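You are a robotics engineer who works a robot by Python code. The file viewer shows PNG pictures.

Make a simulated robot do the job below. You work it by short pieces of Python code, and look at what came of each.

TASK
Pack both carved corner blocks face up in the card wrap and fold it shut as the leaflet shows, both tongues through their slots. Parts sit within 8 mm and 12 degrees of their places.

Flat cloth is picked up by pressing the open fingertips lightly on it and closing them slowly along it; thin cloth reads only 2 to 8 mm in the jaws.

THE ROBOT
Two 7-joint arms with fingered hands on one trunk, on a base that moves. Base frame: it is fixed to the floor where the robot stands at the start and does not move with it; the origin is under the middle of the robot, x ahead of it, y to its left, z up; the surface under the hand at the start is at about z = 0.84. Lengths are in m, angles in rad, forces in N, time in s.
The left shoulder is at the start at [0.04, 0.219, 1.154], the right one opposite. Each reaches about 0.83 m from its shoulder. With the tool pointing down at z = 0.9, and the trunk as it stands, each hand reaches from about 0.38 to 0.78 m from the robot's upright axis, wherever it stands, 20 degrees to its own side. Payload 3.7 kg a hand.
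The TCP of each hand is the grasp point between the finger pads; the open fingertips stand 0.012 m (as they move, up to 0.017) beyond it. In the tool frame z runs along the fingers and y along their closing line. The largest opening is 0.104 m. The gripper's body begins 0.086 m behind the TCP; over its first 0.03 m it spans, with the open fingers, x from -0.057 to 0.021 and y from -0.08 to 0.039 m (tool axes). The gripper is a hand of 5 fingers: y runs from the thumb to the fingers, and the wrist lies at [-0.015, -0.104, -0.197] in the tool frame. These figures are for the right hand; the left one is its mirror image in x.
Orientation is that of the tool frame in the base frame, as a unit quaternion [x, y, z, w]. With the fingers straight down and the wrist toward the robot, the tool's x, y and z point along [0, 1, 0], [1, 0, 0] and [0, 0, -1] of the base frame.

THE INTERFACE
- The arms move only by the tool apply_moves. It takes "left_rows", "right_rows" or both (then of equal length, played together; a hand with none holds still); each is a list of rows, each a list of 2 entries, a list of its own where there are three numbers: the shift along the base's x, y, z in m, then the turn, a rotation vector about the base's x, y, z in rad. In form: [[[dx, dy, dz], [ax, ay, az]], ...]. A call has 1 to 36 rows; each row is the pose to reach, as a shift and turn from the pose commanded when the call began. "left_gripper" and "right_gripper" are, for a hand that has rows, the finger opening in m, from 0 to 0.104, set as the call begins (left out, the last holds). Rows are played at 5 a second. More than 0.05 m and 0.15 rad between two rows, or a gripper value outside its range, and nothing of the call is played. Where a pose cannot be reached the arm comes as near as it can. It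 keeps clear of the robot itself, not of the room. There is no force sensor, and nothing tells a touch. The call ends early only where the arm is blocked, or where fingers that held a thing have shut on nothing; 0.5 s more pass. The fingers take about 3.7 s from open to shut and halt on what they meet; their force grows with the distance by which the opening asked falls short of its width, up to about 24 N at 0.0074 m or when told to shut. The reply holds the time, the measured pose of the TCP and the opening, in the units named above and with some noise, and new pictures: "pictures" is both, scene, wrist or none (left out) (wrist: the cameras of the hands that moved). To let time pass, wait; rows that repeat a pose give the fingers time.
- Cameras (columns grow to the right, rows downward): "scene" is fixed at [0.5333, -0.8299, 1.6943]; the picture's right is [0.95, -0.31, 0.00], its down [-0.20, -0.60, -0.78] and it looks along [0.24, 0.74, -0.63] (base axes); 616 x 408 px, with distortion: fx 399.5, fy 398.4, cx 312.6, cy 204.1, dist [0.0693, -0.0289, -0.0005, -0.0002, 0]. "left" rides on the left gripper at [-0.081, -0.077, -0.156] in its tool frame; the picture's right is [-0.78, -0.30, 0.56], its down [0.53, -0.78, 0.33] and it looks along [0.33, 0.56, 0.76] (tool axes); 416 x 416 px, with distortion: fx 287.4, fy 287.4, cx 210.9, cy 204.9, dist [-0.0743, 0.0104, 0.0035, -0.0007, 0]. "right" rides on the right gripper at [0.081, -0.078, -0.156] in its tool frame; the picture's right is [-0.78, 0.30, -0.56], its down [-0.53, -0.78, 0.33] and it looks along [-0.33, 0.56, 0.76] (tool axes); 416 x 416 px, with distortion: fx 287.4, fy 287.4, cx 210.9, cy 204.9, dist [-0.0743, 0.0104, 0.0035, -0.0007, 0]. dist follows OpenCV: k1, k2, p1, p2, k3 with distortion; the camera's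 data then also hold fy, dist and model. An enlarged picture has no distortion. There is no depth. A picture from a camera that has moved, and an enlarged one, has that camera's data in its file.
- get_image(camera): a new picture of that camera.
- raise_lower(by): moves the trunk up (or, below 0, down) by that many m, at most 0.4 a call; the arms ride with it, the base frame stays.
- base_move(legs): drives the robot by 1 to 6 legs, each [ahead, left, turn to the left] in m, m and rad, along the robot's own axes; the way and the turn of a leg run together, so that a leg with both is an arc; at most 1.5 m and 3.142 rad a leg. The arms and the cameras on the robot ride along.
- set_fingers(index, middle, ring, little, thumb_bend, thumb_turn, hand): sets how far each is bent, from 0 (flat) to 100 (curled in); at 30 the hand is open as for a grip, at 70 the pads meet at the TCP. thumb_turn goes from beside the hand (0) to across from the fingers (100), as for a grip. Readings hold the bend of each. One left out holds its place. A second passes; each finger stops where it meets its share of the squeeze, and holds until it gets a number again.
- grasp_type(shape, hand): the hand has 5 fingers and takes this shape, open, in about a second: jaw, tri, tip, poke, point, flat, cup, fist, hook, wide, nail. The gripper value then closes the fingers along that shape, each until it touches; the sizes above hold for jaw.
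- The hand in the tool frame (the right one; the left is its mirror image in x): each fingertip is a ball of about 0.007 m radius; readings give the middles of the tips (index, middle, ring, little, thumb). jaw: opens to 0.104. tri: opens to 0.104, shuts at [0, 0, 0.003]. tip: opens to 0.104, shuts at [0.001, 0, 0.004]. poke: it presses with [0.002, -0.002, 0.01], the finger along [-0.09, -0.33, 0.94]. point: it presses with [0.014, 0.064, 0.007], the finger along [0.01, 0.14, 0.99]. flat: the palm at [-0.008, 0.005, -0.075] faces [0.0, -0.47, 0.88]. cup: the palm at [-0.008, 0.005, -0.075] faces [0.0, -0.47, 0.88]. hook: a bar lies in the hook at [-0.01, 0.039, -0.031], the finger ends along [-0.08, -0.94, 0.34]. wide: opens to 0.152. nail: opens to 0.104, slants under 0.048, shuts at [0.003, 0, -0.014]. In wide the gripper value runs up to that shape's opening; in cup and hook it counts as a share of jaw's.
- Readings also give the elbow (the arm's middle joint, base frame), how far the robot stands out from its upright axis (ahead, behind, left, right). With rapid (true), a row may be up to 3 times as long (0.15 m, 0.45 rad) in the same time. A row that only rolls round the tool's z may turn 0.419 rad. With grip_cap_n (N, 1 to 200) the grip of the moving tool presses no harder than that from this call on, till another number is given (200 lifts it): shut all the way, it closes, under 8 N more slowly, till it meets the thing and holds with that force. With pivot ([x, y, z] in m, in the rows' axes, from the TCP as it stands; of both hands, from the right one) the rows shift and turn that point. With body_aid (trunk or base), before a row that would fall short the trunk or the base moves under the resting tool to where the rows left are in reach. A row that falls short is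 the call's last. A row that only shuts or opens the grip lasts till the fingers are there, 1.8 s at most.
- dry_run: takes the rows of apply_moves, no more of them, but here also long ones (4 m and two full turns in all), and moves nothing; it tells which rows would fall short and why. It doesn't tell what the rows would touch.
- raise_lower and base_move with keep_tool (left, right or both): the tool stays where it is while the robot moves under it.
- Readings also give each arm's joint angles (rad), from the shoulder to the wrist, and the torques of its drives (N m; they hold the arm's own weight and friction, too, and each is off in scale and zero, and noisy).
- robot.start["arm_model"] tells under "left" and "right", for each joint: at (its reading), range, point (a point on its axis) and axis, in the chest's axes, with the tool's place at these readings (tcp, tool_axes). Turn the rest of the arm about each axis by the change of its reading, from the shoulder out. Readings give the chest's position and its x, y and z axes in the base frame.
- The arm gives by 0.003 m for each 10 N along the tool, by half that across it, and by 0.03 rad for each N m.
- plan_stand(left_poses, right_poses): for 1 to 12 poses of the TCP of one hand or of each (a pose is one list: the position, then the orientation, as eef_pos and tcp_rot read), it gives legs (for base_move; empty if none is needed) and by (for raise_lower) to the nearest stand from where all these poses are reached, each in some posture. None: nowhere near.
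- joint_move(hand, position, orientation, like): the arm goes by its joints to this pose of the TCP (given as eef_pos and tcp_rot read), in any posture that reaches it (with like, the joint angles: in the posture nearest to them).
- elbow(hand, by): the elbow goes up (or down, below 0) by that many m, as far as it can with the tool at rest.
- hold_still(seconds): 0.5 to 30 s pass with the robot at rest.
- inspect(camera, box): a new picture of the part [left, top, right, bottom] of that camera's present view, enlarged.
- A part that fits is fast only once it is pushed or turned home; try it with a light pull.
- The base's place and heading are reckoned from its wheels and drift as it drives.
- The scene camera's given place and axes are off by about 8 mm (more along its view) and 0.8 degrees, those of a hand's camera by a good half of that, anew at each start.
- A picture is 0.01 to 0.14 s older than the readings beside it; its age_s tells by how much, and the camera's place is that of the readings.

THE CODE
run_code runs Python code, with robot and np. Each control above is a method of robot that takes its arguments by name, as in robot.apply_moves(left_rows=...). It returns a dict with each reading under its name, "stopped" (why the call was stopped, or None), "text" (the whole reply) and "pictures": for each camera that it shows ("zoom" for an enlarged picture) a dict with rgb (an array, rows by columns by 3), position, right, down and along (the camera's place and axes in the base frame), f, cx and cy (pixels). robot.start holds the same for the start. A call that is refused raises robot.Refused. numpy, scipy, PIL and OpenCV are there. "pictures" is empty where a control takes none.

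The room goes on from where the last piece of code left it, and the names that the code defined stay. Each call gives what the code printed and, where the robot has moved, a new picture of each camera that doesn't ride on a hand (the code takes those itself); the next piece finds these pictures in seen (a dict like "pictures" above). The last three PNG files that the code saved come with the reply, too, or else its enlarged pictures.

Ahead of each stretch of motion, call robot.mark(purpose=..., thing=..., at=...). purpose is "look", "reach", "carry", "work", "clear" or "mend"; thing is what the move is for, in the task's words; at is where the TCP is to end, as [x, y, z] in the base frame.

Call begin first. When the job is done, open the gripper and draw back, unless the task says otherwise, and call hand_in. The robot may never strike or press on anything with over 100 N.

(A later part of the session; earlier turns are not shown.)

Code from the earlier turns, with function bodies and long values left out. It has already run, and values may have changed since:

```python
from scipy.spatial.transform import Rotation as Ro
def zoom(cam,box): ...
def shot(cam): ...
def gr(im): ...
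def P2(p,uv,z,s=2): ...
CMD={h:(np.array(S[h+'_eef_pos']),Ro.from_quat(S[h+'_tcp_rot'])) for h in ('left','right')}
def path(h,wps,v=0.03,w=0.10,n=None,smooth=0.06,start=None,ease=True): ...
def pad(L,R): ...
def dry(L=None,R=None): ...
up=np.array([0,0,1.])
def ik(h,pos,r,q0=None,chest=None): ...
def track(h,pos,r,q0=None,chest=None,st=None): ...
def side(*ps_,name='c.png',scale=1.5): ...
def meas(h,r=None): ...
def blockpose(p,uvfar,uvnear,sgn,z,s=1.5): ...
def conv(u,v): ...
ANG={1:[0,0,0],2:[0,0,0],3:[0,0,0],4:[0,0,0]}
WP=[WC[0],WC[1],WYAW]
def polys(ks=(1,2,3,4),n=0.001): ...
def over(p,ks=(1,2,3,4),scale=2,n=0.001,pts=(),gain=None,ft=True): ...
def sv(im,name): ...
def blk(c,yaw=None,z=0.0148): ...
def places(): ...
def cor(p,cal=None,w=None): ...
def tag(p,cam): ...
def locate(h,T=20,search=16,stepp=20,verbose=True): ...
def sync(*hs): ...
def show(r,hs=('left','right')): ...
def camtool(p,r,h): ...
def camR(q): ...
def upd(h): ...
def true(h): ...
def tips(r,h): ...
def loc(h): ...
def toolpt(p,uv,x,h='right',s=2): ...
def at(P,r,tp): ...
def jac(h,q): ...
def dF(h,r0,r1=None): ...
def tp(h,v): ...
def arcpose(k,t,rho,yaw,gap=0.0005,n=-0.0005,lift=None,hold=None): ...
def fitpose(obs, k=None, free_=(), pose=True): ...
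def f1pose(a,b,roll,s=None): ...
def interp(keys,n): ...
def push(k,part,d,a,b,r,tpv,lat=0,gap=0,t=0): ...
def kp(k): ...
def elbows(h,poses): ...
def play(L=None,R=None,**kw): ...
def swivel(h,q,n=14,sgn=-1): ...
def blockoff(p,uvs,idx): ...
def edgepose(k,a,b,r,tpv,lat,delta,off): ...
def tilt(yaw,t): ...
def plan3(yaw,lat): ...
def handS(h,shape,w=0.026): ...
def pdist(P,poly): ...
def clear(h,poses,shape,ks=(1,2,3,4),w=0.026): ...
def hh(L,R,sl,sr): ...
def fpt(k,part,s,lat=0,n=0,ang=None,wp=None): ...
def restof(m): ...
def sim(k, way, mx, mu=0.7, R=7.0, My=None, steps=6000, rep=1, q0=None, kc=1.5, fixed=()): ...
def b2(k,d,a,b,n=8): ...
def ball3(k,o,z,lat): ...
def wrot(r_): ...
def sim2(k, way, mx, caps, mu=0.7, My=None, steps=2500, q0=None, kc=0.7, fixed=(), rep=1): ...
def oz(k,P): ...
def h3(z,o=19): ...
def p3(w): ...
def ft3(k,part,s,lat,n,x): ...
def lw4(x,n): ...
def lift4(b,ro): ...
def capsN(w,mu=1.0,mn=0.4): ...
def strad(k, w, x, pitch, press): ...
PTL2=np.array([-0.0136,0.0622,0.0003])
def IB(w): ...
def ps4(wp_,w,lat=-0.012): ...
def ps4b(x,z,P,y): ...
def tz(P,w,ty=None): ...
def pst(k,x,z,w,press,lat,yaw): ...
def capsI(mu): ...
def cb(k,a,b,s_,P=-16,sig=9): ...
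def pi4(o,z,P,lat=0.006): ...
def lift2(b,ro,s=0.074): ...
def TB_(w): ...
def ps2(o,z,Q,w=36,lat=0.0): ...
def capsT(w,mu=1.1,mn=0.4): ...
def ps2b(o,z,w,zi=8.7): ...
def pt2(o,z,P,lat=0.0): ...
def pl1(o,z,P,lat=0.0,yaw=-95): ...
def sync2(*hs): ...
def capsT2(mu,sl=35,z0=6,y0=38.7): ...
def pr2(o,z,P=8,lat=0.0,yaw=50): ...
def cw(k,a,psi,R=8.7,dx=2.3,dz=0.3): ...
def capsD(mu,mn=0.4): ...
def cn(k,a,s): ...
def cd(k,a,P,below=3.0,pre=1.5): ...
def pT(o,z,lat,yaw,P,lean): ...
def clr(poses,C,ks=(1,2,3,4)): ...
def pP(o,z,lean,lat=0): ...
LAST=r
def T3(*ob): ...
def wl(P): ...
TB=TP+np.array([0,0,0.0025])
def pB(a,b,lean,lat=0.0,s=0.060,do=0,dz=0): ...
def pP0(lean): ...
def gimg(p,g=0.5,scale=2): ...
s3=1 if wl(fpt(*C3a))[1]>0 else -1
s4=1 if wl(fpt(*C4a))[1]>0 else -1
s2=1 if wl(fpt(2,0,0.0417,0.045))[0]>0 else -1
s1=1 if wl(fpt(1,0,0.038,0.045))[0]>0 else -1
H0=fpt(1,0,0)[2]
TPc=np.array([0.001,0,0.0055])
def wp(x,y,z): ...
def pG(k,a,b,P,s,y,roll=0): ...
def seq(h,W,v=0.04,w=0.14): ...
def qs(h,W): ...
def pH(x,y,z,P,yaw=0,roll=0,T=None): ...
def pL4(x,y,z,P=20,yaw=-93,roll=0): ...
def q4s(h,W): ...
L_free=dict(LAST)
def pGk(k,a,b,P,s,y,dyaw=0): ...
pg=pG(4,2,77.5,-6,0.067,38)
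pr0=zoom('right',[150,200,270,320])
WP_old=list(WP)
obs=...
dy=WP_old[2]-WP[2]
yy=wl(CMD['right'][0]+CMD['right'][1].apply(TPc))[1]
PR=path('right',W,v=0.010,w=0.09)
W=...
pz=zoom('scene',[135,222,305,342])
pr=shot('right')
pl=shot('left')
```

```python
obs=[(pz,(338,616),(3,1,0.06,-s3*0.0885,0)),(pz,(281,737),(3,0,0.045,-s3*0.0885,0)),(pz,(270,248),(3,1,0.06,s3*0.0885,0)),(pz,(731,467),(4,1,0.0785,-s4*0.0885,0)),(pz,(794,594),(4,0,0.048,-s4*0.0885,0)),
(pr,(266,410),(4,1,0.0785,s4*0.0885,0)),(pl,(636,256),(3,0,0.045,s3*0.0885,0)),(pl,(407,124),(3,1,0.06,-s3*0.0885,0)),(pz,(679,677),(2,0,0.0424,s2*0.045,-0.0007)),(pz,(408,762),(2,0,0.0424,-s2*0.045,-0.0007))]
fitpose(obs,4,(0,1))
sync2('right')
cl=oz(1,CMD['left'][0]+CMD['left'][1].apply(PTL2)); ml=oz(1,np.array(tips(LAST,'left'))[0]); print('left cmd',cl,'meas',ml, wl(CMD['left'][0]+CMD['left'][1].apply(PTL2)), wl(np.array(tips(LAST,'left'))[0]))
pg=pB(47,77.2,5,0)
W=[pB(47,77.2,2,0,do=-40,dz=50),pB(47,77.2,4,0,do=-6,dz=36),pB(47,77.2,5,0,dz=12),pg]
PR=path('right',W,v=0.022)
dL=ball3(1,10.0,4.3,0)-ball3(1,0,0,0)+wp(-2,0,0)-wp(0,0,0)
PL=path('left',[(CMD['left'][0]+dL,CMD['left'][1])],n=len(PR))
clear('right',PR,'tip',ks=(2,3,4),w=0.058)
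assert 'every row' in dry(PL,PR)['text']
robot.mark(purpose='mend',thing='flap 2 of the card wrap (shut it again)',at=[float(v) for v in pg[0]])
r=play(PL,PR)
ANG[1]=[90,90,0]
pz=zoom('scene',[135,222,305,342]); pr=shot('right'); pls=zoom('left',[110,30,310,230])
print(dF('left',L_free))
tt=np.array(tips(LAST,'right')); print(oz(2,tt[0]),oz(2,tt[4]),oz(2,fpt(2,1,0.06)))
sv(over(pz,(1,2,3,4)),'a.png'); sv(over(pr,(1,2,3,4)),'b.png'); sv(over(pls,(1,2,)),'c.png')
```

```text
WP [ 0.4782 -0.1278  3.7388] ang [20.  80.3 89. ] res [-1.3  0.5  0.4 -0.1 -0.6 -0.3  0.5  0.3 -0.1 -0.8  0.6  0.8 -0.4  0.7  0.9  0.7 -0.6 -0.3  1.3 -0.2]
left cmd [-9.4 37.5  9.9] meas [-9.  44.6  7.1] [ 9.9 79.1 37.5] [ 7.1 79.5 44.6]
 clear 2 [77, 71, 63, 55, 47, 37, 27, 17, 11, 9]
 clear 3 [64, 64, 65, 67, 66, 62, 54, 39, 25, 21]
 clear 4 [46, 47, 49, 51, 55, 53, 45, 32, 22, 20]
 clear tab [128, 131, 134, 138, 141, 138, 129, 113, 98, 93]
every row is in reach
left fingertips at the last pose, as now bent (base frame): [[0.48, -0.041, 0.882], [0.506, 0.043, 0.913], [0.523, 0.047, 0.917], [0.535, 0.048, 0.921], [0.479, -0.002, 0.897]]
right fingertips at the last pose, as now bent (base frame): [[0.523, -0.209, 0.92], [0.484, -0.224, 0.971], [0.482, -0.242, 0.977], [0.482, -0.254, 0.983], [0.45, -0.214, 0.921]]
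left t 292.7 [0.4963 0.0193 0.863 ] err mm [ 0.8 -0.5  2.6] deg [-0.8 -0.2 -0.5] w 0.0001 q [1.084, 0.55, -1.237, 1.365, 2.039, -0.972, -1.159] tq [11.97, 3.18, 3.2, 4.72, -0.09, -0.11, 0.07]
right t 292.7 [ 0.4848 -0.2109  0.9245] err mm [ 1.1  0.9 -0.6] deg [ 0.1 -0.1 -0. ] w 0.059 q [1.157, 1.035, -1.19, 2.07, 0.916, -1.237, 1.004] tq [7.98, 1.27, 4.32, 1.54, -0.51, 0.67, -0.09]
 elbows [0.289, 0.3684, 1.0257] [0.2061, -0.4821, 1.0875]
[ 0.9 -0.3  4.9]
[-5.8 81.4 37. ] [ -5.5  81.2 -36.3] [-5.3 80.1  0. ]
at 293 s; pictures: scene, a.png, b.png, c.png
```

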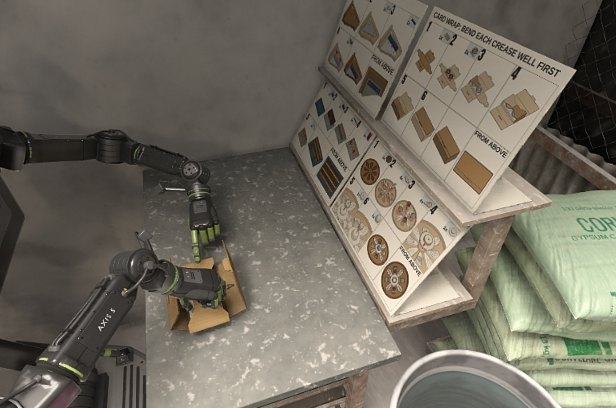

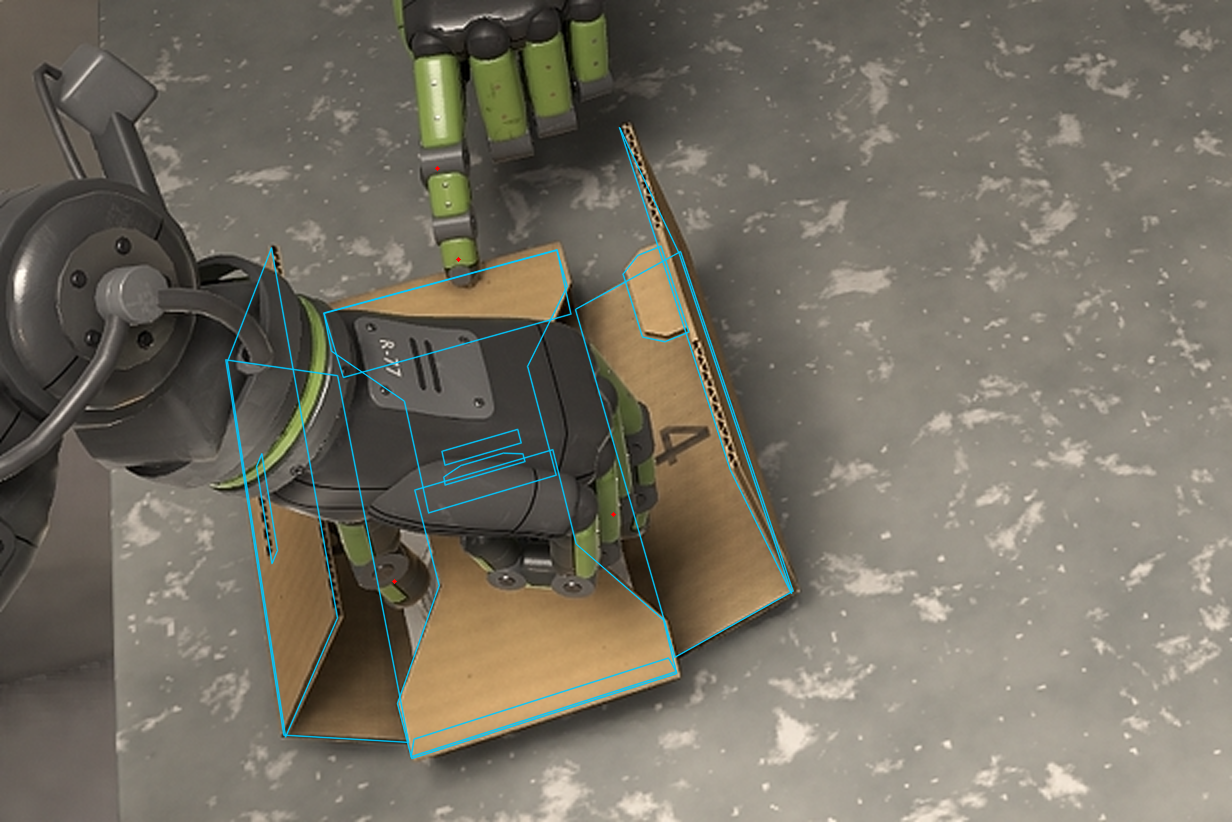

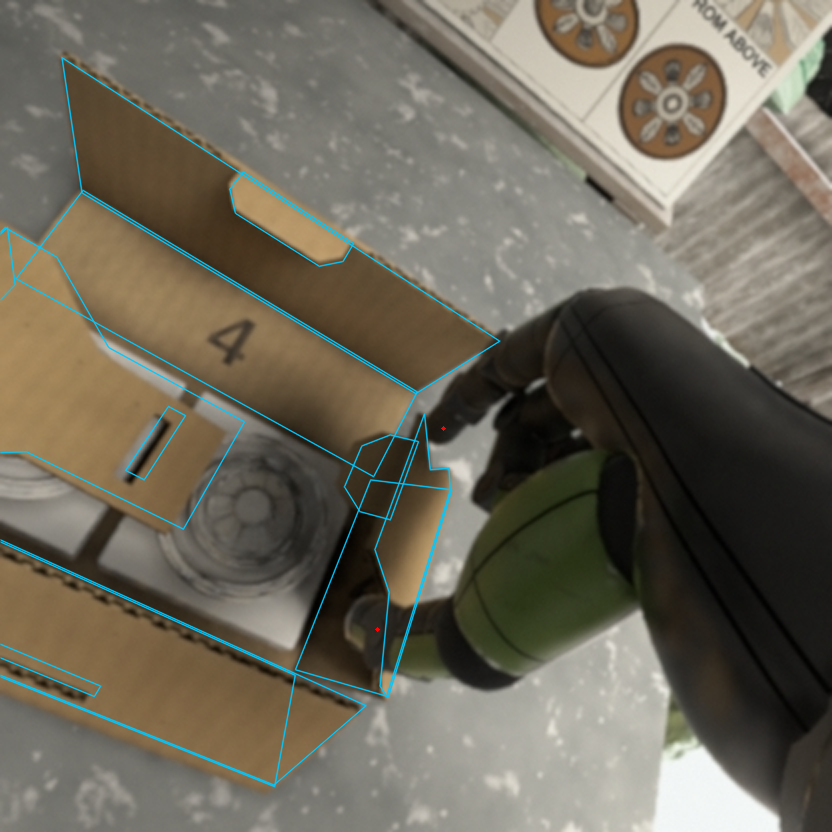

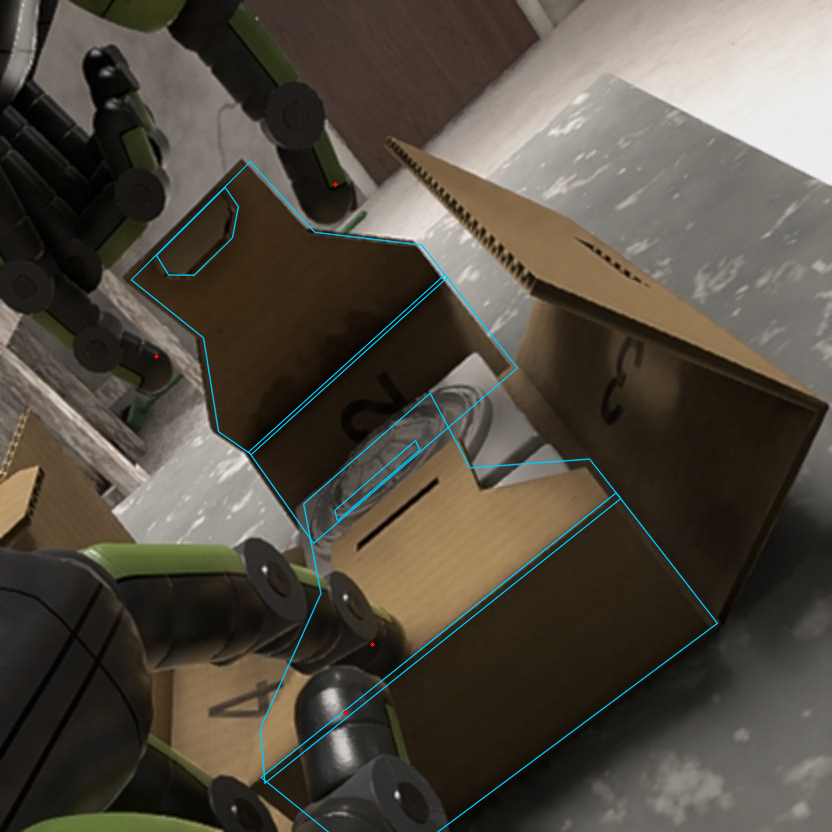

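```python
def fit1(obs): fitpose(obs,1,(0,1),pose=False); print('slot',wl(fpt(1,1,0.0842)),wl(fpt(1,1,0.091)))
fit1([(pz,(559,243),(1,0,0.0387,s1*0.045,-0.0007)),(pls,(359,552),(1,1,0.0842,s1*0.0139,-0.001)),(pls,(440,484),(1,1,0.0842,-s1*0.0139,-0.001)),(pls,(481,488),(1,1,0.0553,-s1*0.023,-0.001)),(pr,(168,531),(1,1,0.1105,-s1*0.023,-0.001))])
c0=CMD['left']; cr=(CMD['right'][0]+wp(-0.7,0,0)-wp(0,0,0),CMD['right'][1])
PL=[(c0[0]+up*d,c0[1]) for d in (0.0004,0.0009,0.0013,0.0013,0.0013,0.0013)]
r=play(PL,[cr]*6,rg=0.036,grip_cap_n=5)
print(dF('left',L_free),LAST['right_width'])
pz=zoom('scene',[135,222,305,342]); pr=shot('right'); pls=zoom('left',[110,30,310,230])
sv(over(pz,(1,2,3,4)),'a.png'); sv(over(pr,(1,2,3,4)),'b.png'); sv(over(pls,(1,2,)),'c.png')
```

```text
WP [ 0.4782 -0.1278  3.7388] ang [ 86.2 101.3   0. ] res [-1.9 -0.7  0.6 -0.8  0.9 -1.2  1.2  0.1  0.4  0.4]
slot [-0.   7.5 26.9] [-0.   0.8 26. ]
left t 295.0 [0.4961 0.0197 0.8641] err mm [ 0.6 -0.1  2.4] deg [-0.6 -0.1 -0.6] w 0.0001 q [1.084, 0.552, -1.239, 1.37, 2.035, -0.97, -1.154] tq [12.16, 3.0, 3.46, 4.35, 0.14, -0.13, 0.09]
right t 295.0 [ 0.4826 -0.2098  0.9251] err mm [-0.4  2.  -0. ] deg [ 0.1 -0.1 -0. ] w 0.0398 q [1.157, 1.037, -1.19, 2.073, 0.915, -1.237, 1.005] tq [7.7, 1.77, 4.23, 1.8, -0.63, 0.75, -0.05]
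 elbows [0.289, 0.3684, 1.0257] [0.2058, -0.4818, 1.0898]
[ 1.2 -0.3  4.1] 0.0398
at 295 s; pictures: scene, a.png, b.png, c.png
```

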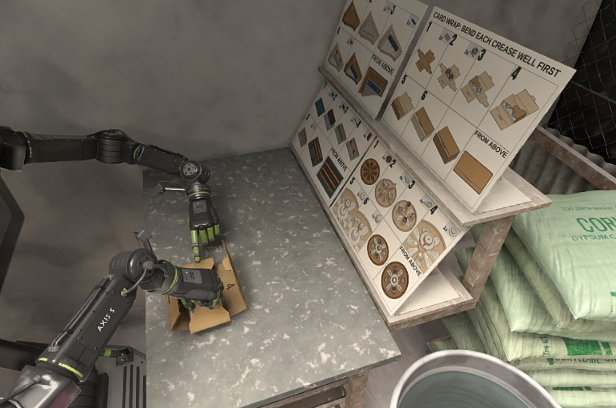

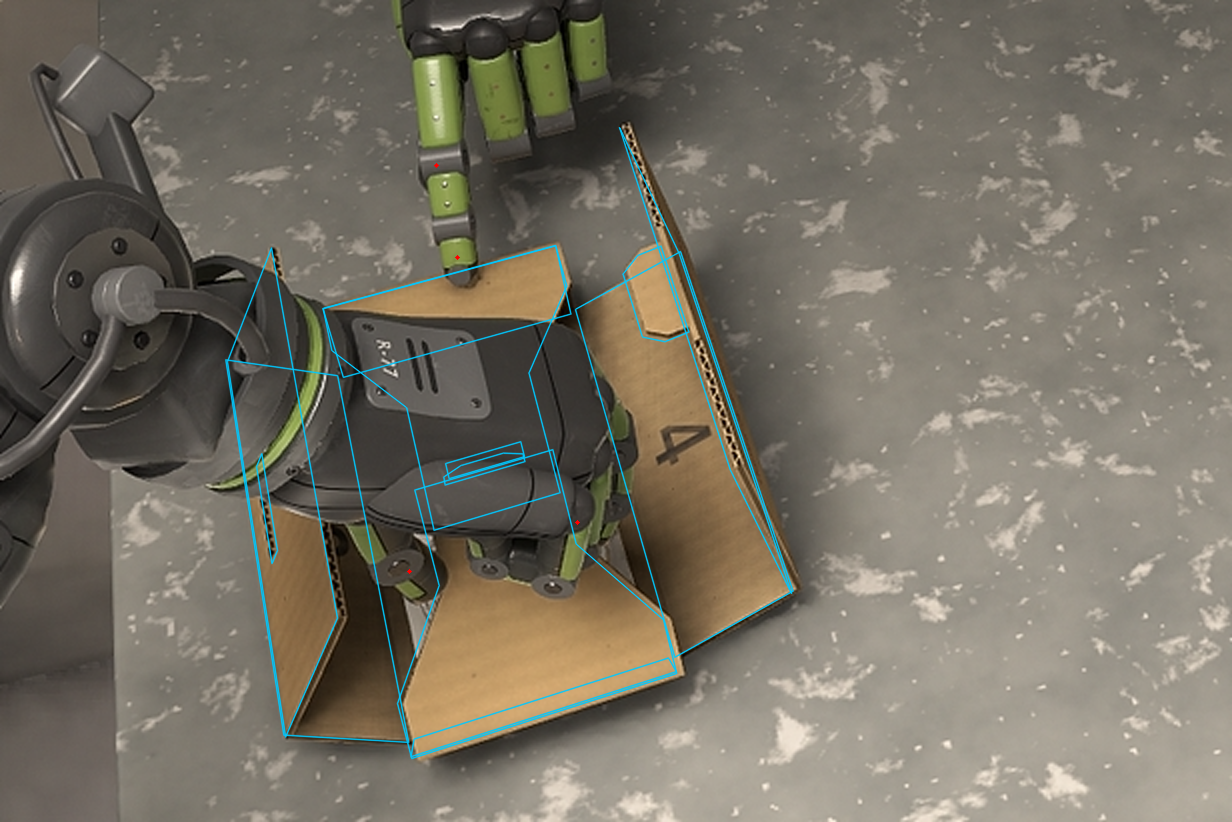

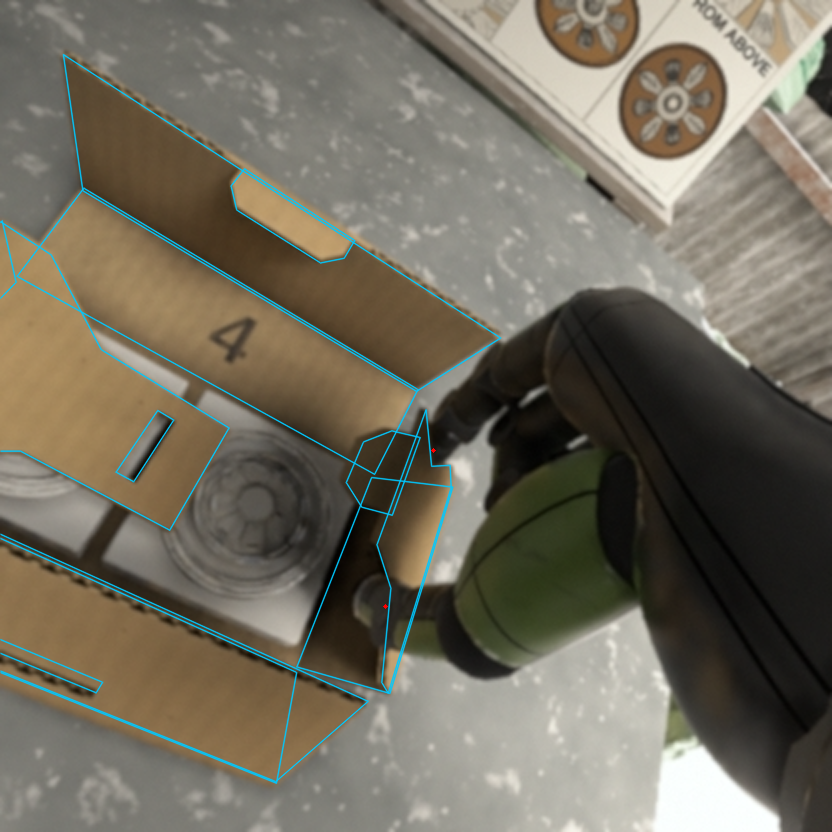

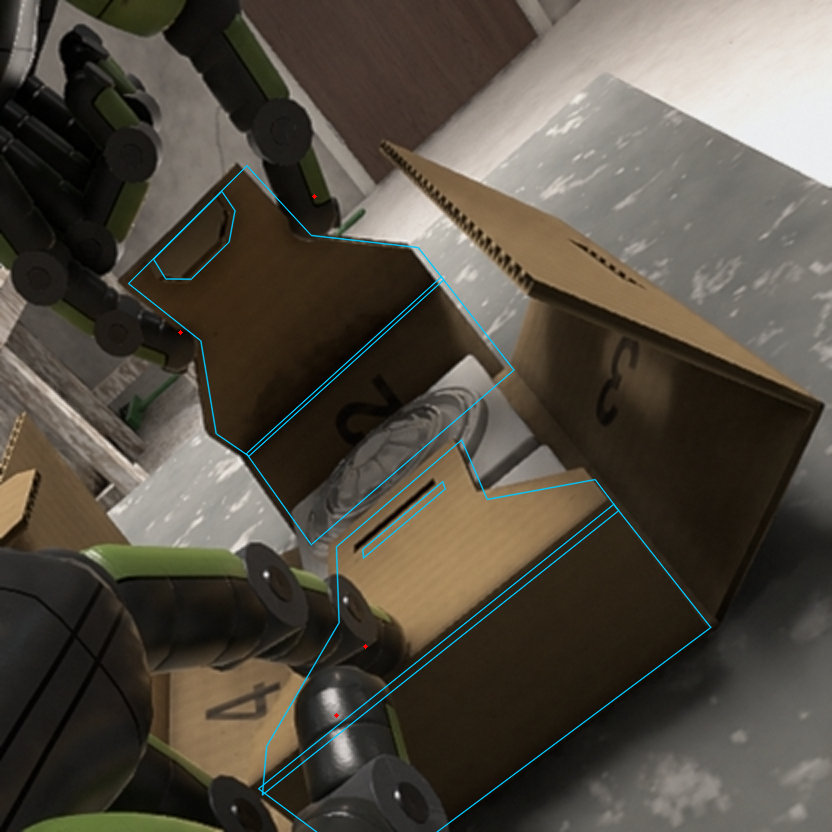

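```python
WP[:]=[0.4792,-0.1277,4.2]
lt=s1*0.004
cl=oz(1,CMD['left'][0]+CMD['left'][1].apply(PTL2)); print(cl)
WL=[pl1(9,45,20,lt),pl1(20,44,20,lt),pl1(29,40,20,lt),pl1(32,33,20,lt),pl1(27,32,20,lt),pl1(18,34,20,lt),pl1(5.5,36.5,20,lt)]
PL=path('left',WL,v=0.007,smooth=0.02)
W=[pB(55,82,4,0),pB(66,83,3,0)]
PR=path('right',W,n=len(PL))
print(len(PL))
r=play(PL,PR)
ANG[1]=[97,83,0]; ANG[2]=[66,83,88]
print(dF('left',L_free),LAST['right_width'])
pz=zoom('scene',[135,222,305,342]); pr=shot('right'); pls=zoom('left',[110,30,310,230])
sv(over(pz,(1,2,3,4)),'a.png'); sv(over(pr,(1,2,3,4)),'b.png'); sv(over(pls,(1,2,)),'c.png')
```

```text
[ 0.6 43.1  7.7]
12
left t 298.0 [0.4906 0.0243 0.8592] err mm [-0.1 -0.4  4.1] deg [-0.9 -0.1 -0.8] w 0.0001 q [1.052, 0.571, -1.216, 1.395, 2.023, -0.965, -1.154] tq [11.17, 3.8, 2.73, 3.36, -0.58, -0.05, -0.08]
right t 298.0 [ 0.4848 -0.1806  0.9139] err mm [ 1.6  1.7 -0.2] deg [-0.1 -0.  -0.1] w 0.0394 q [1.157, 0.929, -1.222, 2.073, 0.831, -1.319, 1.065] tq [7.79, 0.6, 4.15, 1.95, -0.72, 0.92, 0.02]
 elbows [0.2839, 0.375, 1.0258] [0.2306, -0.4627, 1.0794]
[-0.6 -0.8  7.4] 0.0394
at 298 s; pictures: scene, a.png, b.png, c.png
```

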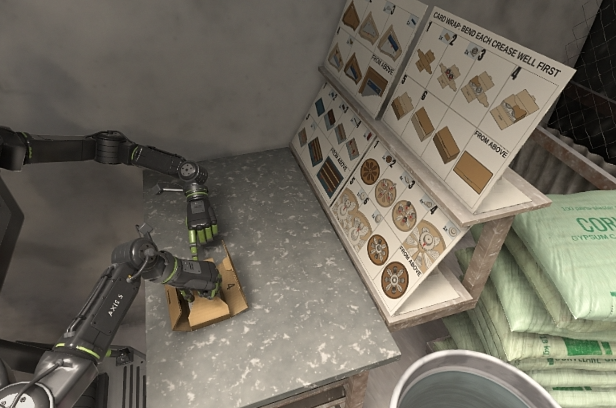

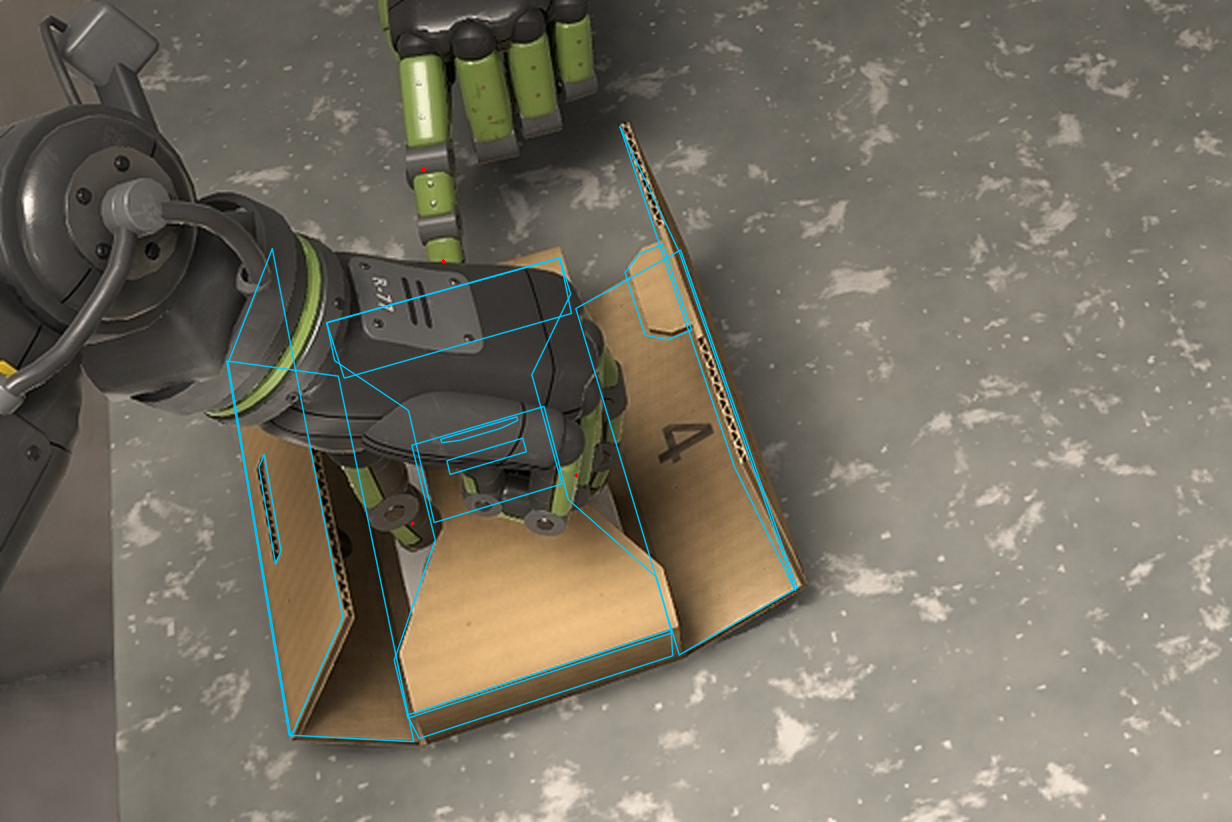

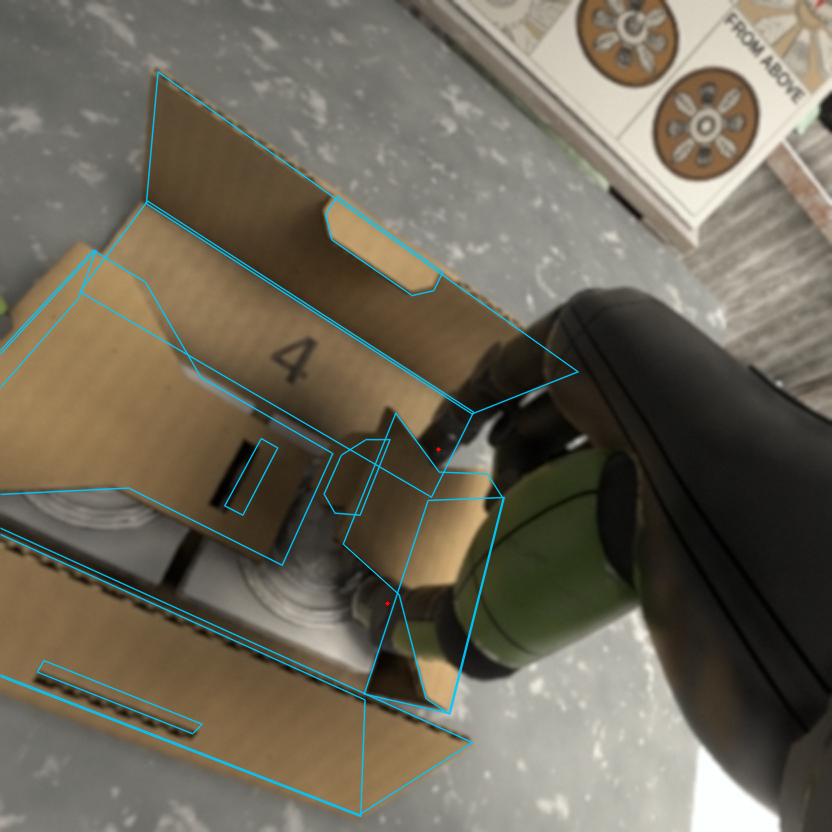

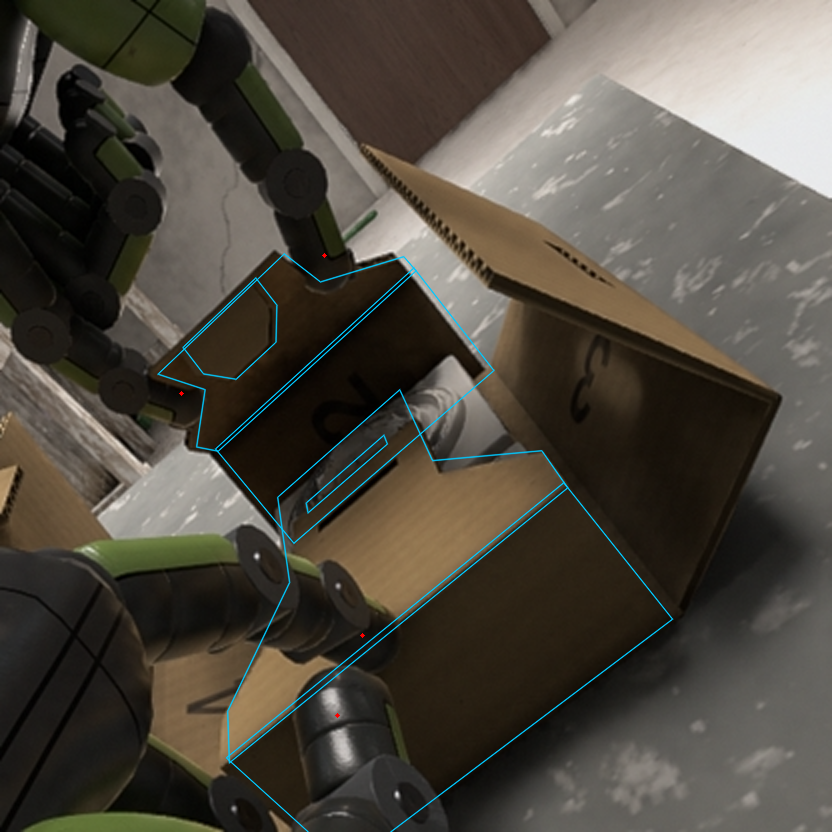

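```python
prs=zoom('right',[90,190,220,320]); pls2=zoom('left',[140,80,240,180])
gimg(prs,0.45).save('a.png'); gimg(pls2,0.45).save('b.png')
```

```text
at 298 s; pictures: a.png, b.png
```

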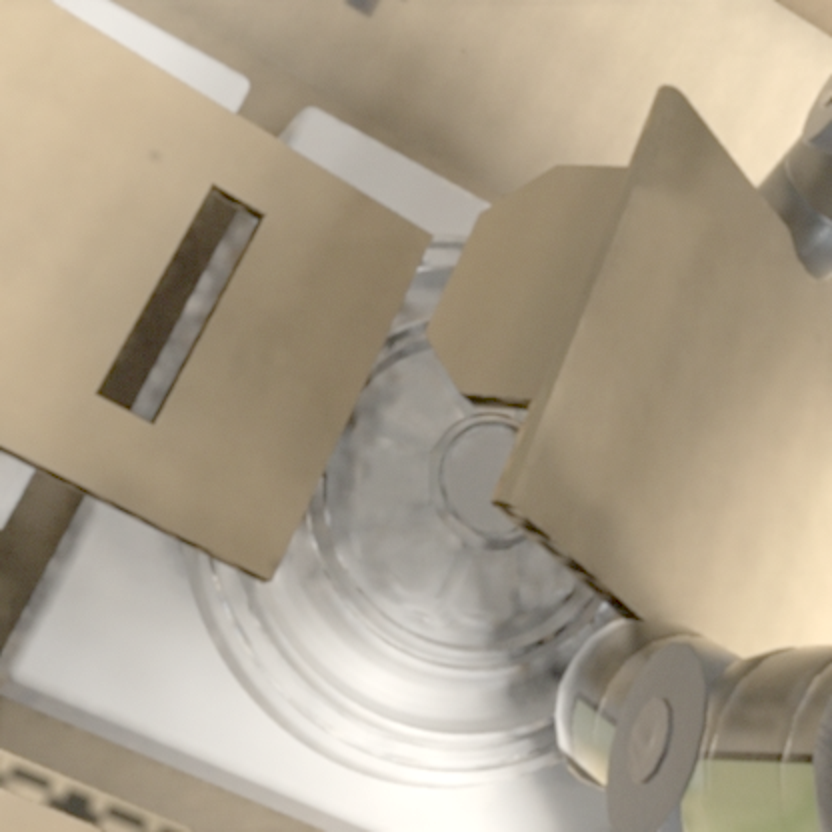

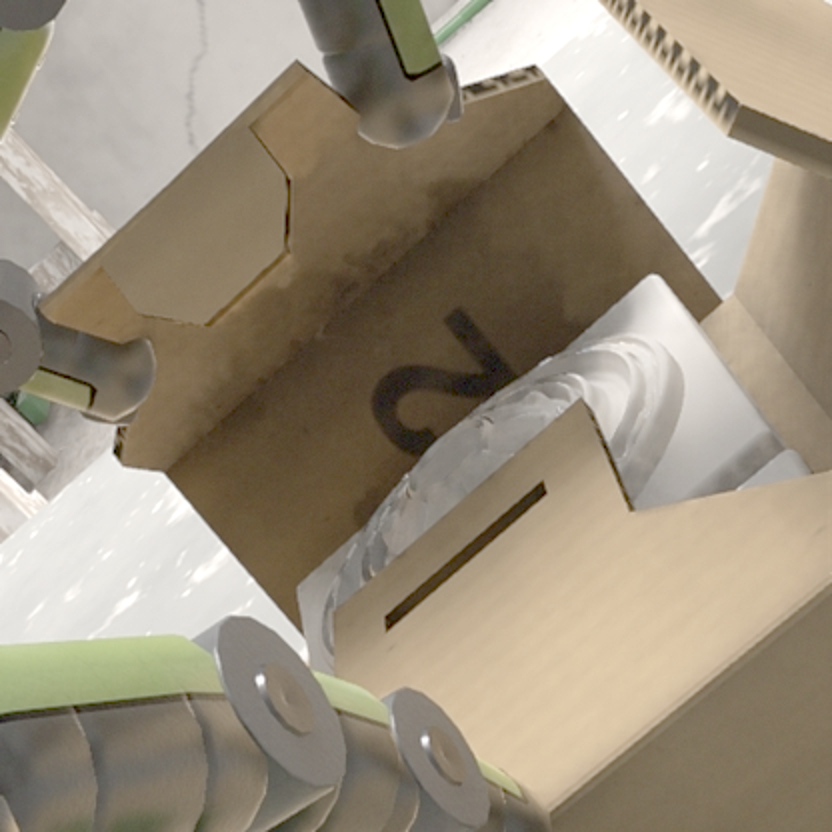

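```python
obs=[(pz,(351,613),(3,1,0.06,-s3*0.0885,0)),(pz,(294,736),(3,0,0.045,-s3*0.0885,0)),(pz,(743,462),(4,1,0.0785,-s4*0.0885,0)),(pz,(803,586),(4,0,0.048,-s4*0.0885,0)),(pz,(626,124),(4,1,0.0785,s4*0.0885,0)),
(pr,(156,69),(4,1,0.0785,s4*0.0885,0)),(pls,(779,398),(3,0,0.045,s3*0.0885,0)),(pls,(361,147),(3,1,0.06,-s3*0.0885,0)),(pz,(679,627),(2,0,0.0424,s2*0.045,-0.0007)),(pls2,(296,60),(2,1,0.0892,-s2*0.023,-0.0005)),(prs,(668,87),(2,1,0.0892,s2*0.023,-0.0005))]
fitpose(obs,2,(0,1))
pairs={'tongue tip +x':((482,212),(206,324)),'tongue tip -x':((426,332),(286,247)),'sh +x':((556,164),(139,314)),'sh -x':((463,395),(287,177)),
'slot near +x':((214,184),(387,632)),'slot near -x':((96,393),(548,493)),'slot far -x':((154,423),(543,481)),'tip -x':((270,579),(583,398))}
for k,(a,b) in pairs.items(): print(k,wl(T3((prs,*a),(pls2,*b))))
print('model tongue tip outer',wl(fpt(2,2,0.016,0,-0.001)))
print('pinch cmd',oz(2,CMD['right'][0]+CMD['right'][1].apply(TB)),'model',oz(2,fpt(2,1,0.06)))
print('balls',wl(T3((pls2,402,104),(prs,628,690))))
```

```text
WP [ 0.4805 -0.1276  4.8029] ang [68.2 81.6 88. ] res [-1.5  1.1  0.2  0.2 -0.1 -0.2 -0.  -0.5 -1.4 -0.3  0.5 -0.5 -0.8  0.5 -0.1  0.1 -0.7 -0.4  0.5  1.3  1.6 -1. ]
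tongue tip +x [  5.7 -16.8  71.3]
tongue tip -x [ -8.6 -16.5  71.6]
sh +x [ 11.6 -20.3  77. ]
sh -x [-14.2 -21.   76.7]
slot near +x [12.5  4.1 31.7]
slot near -x [-15.2   4.3  31.8]
slot far -x [-15.   -2.7  30.8]
tip -x [-24.2 -21.9  28.9]
model tongue tip outer [  0.  -17.9  70.3]
pinch cmd [-34.5  69.   -1.9] model [-36.4  68.9   0. ]
balls [-29.2 -50.   67.5]
at 298 s; pictures: none, as the robot has not moved
```

```python
c0=CMD['left']; piv=c0[0]+c0[1].apply(PTL2); ax=(wp(1,0,0)-wp(0,0,0))*1000
def pivL(c0,piv,deg):
    r_=Ro.from_rotvec(-ax*np.radians(deg))*c0[1]
    return (piv-r_.apply(PTL2),r_)
print(pivL(c0,piv,5)[1].apply([0,0,1]),c0[1].apply([0,0,1]))
PL=[pivL(c0,piv,d) for d in (0.7,2.2,3.8,5)]
PR=path('right',[pB(75,82,2,-1.9,do=1.9),pB(82,82,1,-1.9,do=1.9)],n=4)
r=play(PL,PR)
ANG[1]=[90,90,0]; ANG[2]=[82,82,88]
print(dF('left',L_free),LAST['right_width'])
prs=zoom('right',[110,190,230,310]); pls2=zoom('left',[140,90,240,190])
gimg(prs,0.45).save('a.png'); gimg(pls2,0.45).save('b.png')
```

```text
[ 0.002  -0.4223 -0.9065] [-0.0048 -0.342  -0.9397]
left t 299.4 [0.4909 0.0218 0.8554] err mm [ 0.  -0.8  5.2] deg [-1.3 -0.  -0.7] w 0.0962 q [0.983, 0.571, -1.155, 1.37, 2.089, -0.96, -1.26] tq [10.18, 4.02, 2.19, 3.31, -0.86, -0.04, -0.13]
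right t 299.4 [ 0.4816 -0.1645  0.9024] err mm [-0.3  2.2 -0.5] deg [ 0.1 -0.3 -0.2] w 0.0392 q [1.145, 0.874, -1.25, 2.073, 0.764, -1.354, 1.094] tq [8.01, 0.25, 4.14, 2.23, -0.65, 0.78, 0.02]
 elbows [0.2759, 0.3776, 1.0081] [0.2399, -0.4499, 1.0724]
[-0.4 -0.3  9.1] 0.0392
at 299 s; pictures: scene, a.png, b.png
```

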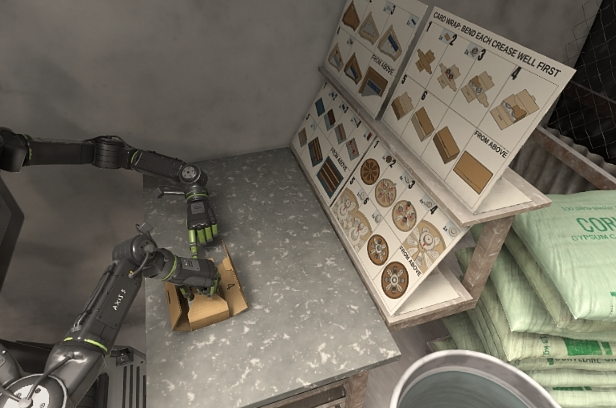

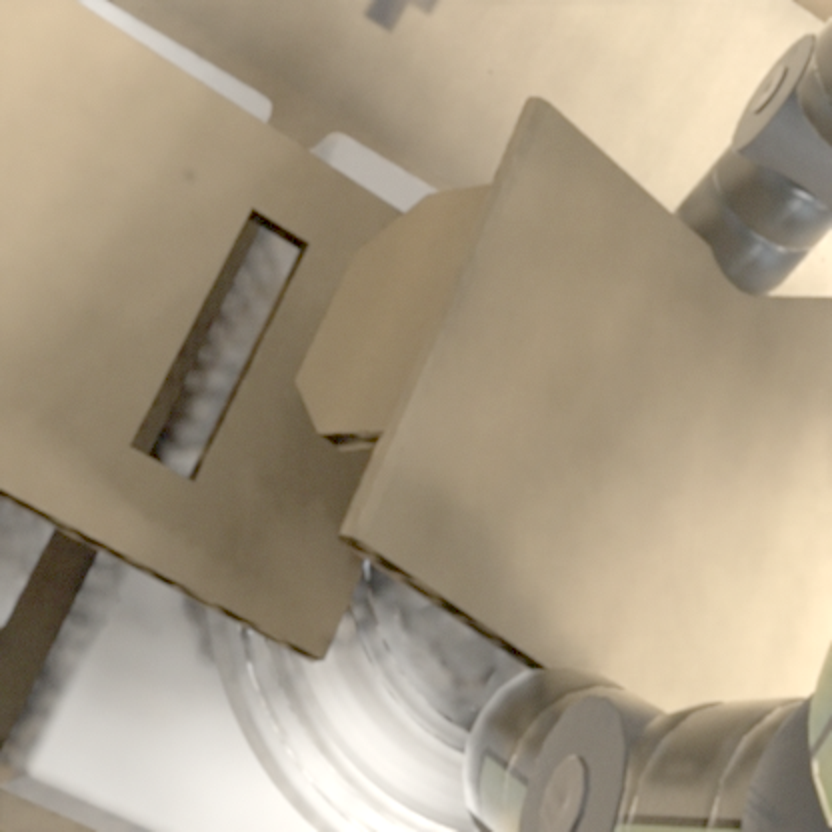

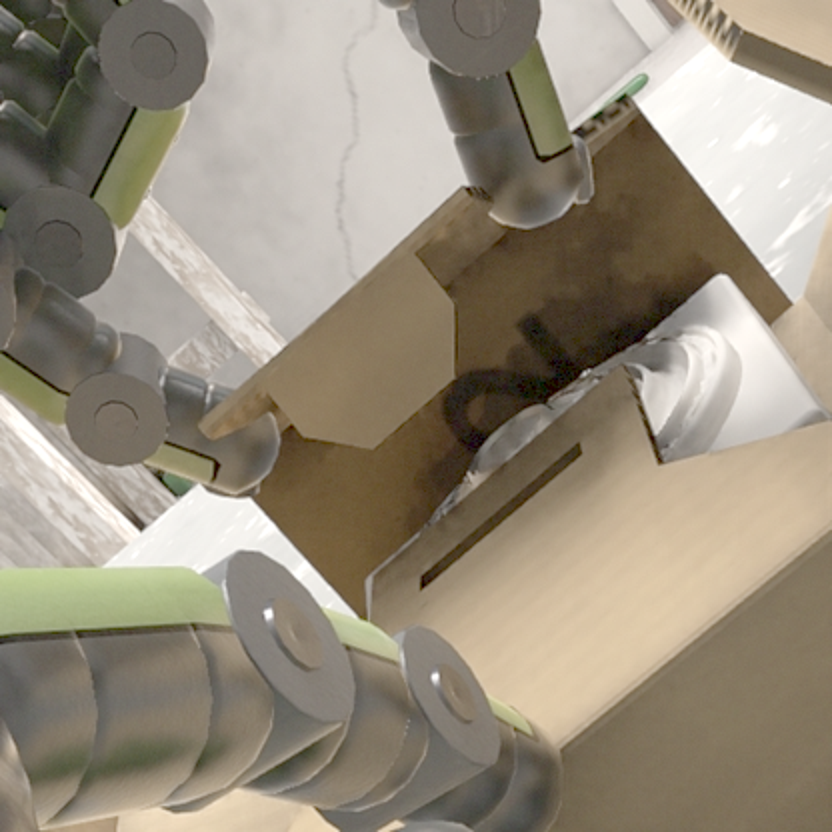

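```python
pairs={'tongue tip +x':((356,253),(374,448)),'tongue tip -x':((294,381),(456,372)),'sh +x':((430,195),(300,437)),'sh -x':((320,435),(453,304)),
'slot near +x':((252,209),(422,591)),'slot near -x':((131,444),(583,454)),'slot far -x':((195,481),(578,442)),'tip -x':((321,657),(624,364)),'root -x':((341,535),(466,187)),'root +x':((533,98),(199,424))}
for k,(a,b) in pairs.items(): print(k,wl(T3((prs,*a),(pls2,*b))))
print('model tongue tip outer',wl(fpt(2,2,0.016,0,-0.001)))
print('pinch cmd',oz(2,CMD['right'][0]+CMD['right'][1].apply(TB)),'model',oz(2,fpt(2,1,0.06)))
print('ball',wl(T3((pls2,240,447),(prs,752,250))))
print(wl(P2(pls2,(722,272),H0+0.016)))
```

```text
tongue tip +x [ 5.7 -2.7 52.1]
tongue tip -x [-8.8 -2.3 52.6]
sh +x [11.9 -5.1 58.7]
sh -x [-14.2  -4.9  58.6]
slot near +x [12.4  4.9 35.6]
slot near -x [-15.    5.   35.7]
slot far -x [-14.9  -2.1  35.2]
tip -x [-24.1 -20.9  33.8]
root -x [-24.5  -7.3  67.9]
root +x [21.  -7.7 68.1]
model tongue tip outer [-0.  -3.1 50.8]
pinch cmd [-50.   57.8  -1.9] model [-51.9  57.8  -0. ]
ball [ 27.1 -40.   56.1]
[-40.4 -86.7  16. ]
at 299 s; pictures: none, as the robot has not moved
```

```python
W=[pB(86,82,0.5,-1.9,do=1.9),pB(88,86,0,-1.9,do=1.9),pB(89,89,0,-1.9,do=1.9),pB(89.3,93,0,-1.9,do=1.9)]
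PR=path('right',W,v=0.004)
n=len(PR); print(n)
PL=[pivL(c0,piv+up*0.0008*f,5+2.0*f) for f in np.clip(np.arange(1,n+1)/3,0,1)]
robot.mark(purpose='work',thing="flap 2's tongue through slot 1",at=[float(v) for v in W[-1][0]])
r=play(PL,PR)
ANG[1]=[89,91.5,0]; ANG[2]=[90,91,88]
print(dF('left',L_free),LAST['right_width'])
pz=zoom('scene',[135,222,305,342])
prs=zoom('right',[120,190,240,310]); pls2=zoom('left',[140,90,240,190])
gimg(prs,0.45).save('a.png'); gimg(pls2,0.45).save('b.png'); sv(over(pz,(1,2,3,4)),'c.png')
```

```text
7
left t 301.1 [0.4911 0.0221 0.8535] err mm [0.2 0.4 4.4] deg [-1.2 -0.1 -0.7] w 0.0962 q [0.962, 0.569, -1.145, 1.353, 2.129, -0.958, -1.312] tq [11.04, 4.19, 2.51, 3.62, -0.73, 0.24, -0.02]
right t 301.1 [ 0.4822 -0.157   0.8841] err mm [ 0.9  2.1 -0.3] deg [ 0.  -0.3 -0.3] w 0.0392 q [1.114, 0.838, -1.278, 2.056, 0.702, -1.358, 1.117] tq [8.23, 0.35, 4.1, 2.15, -0.9, 0.83, -0.04]
 elbows [0.2733, 0.376, 1.006] [0.2472, -0.4407, 1.06]
[-0.8 -0.2  7.8] 0.0392
at 301 s; pictures: scene, a.png, b.png, c.png
```

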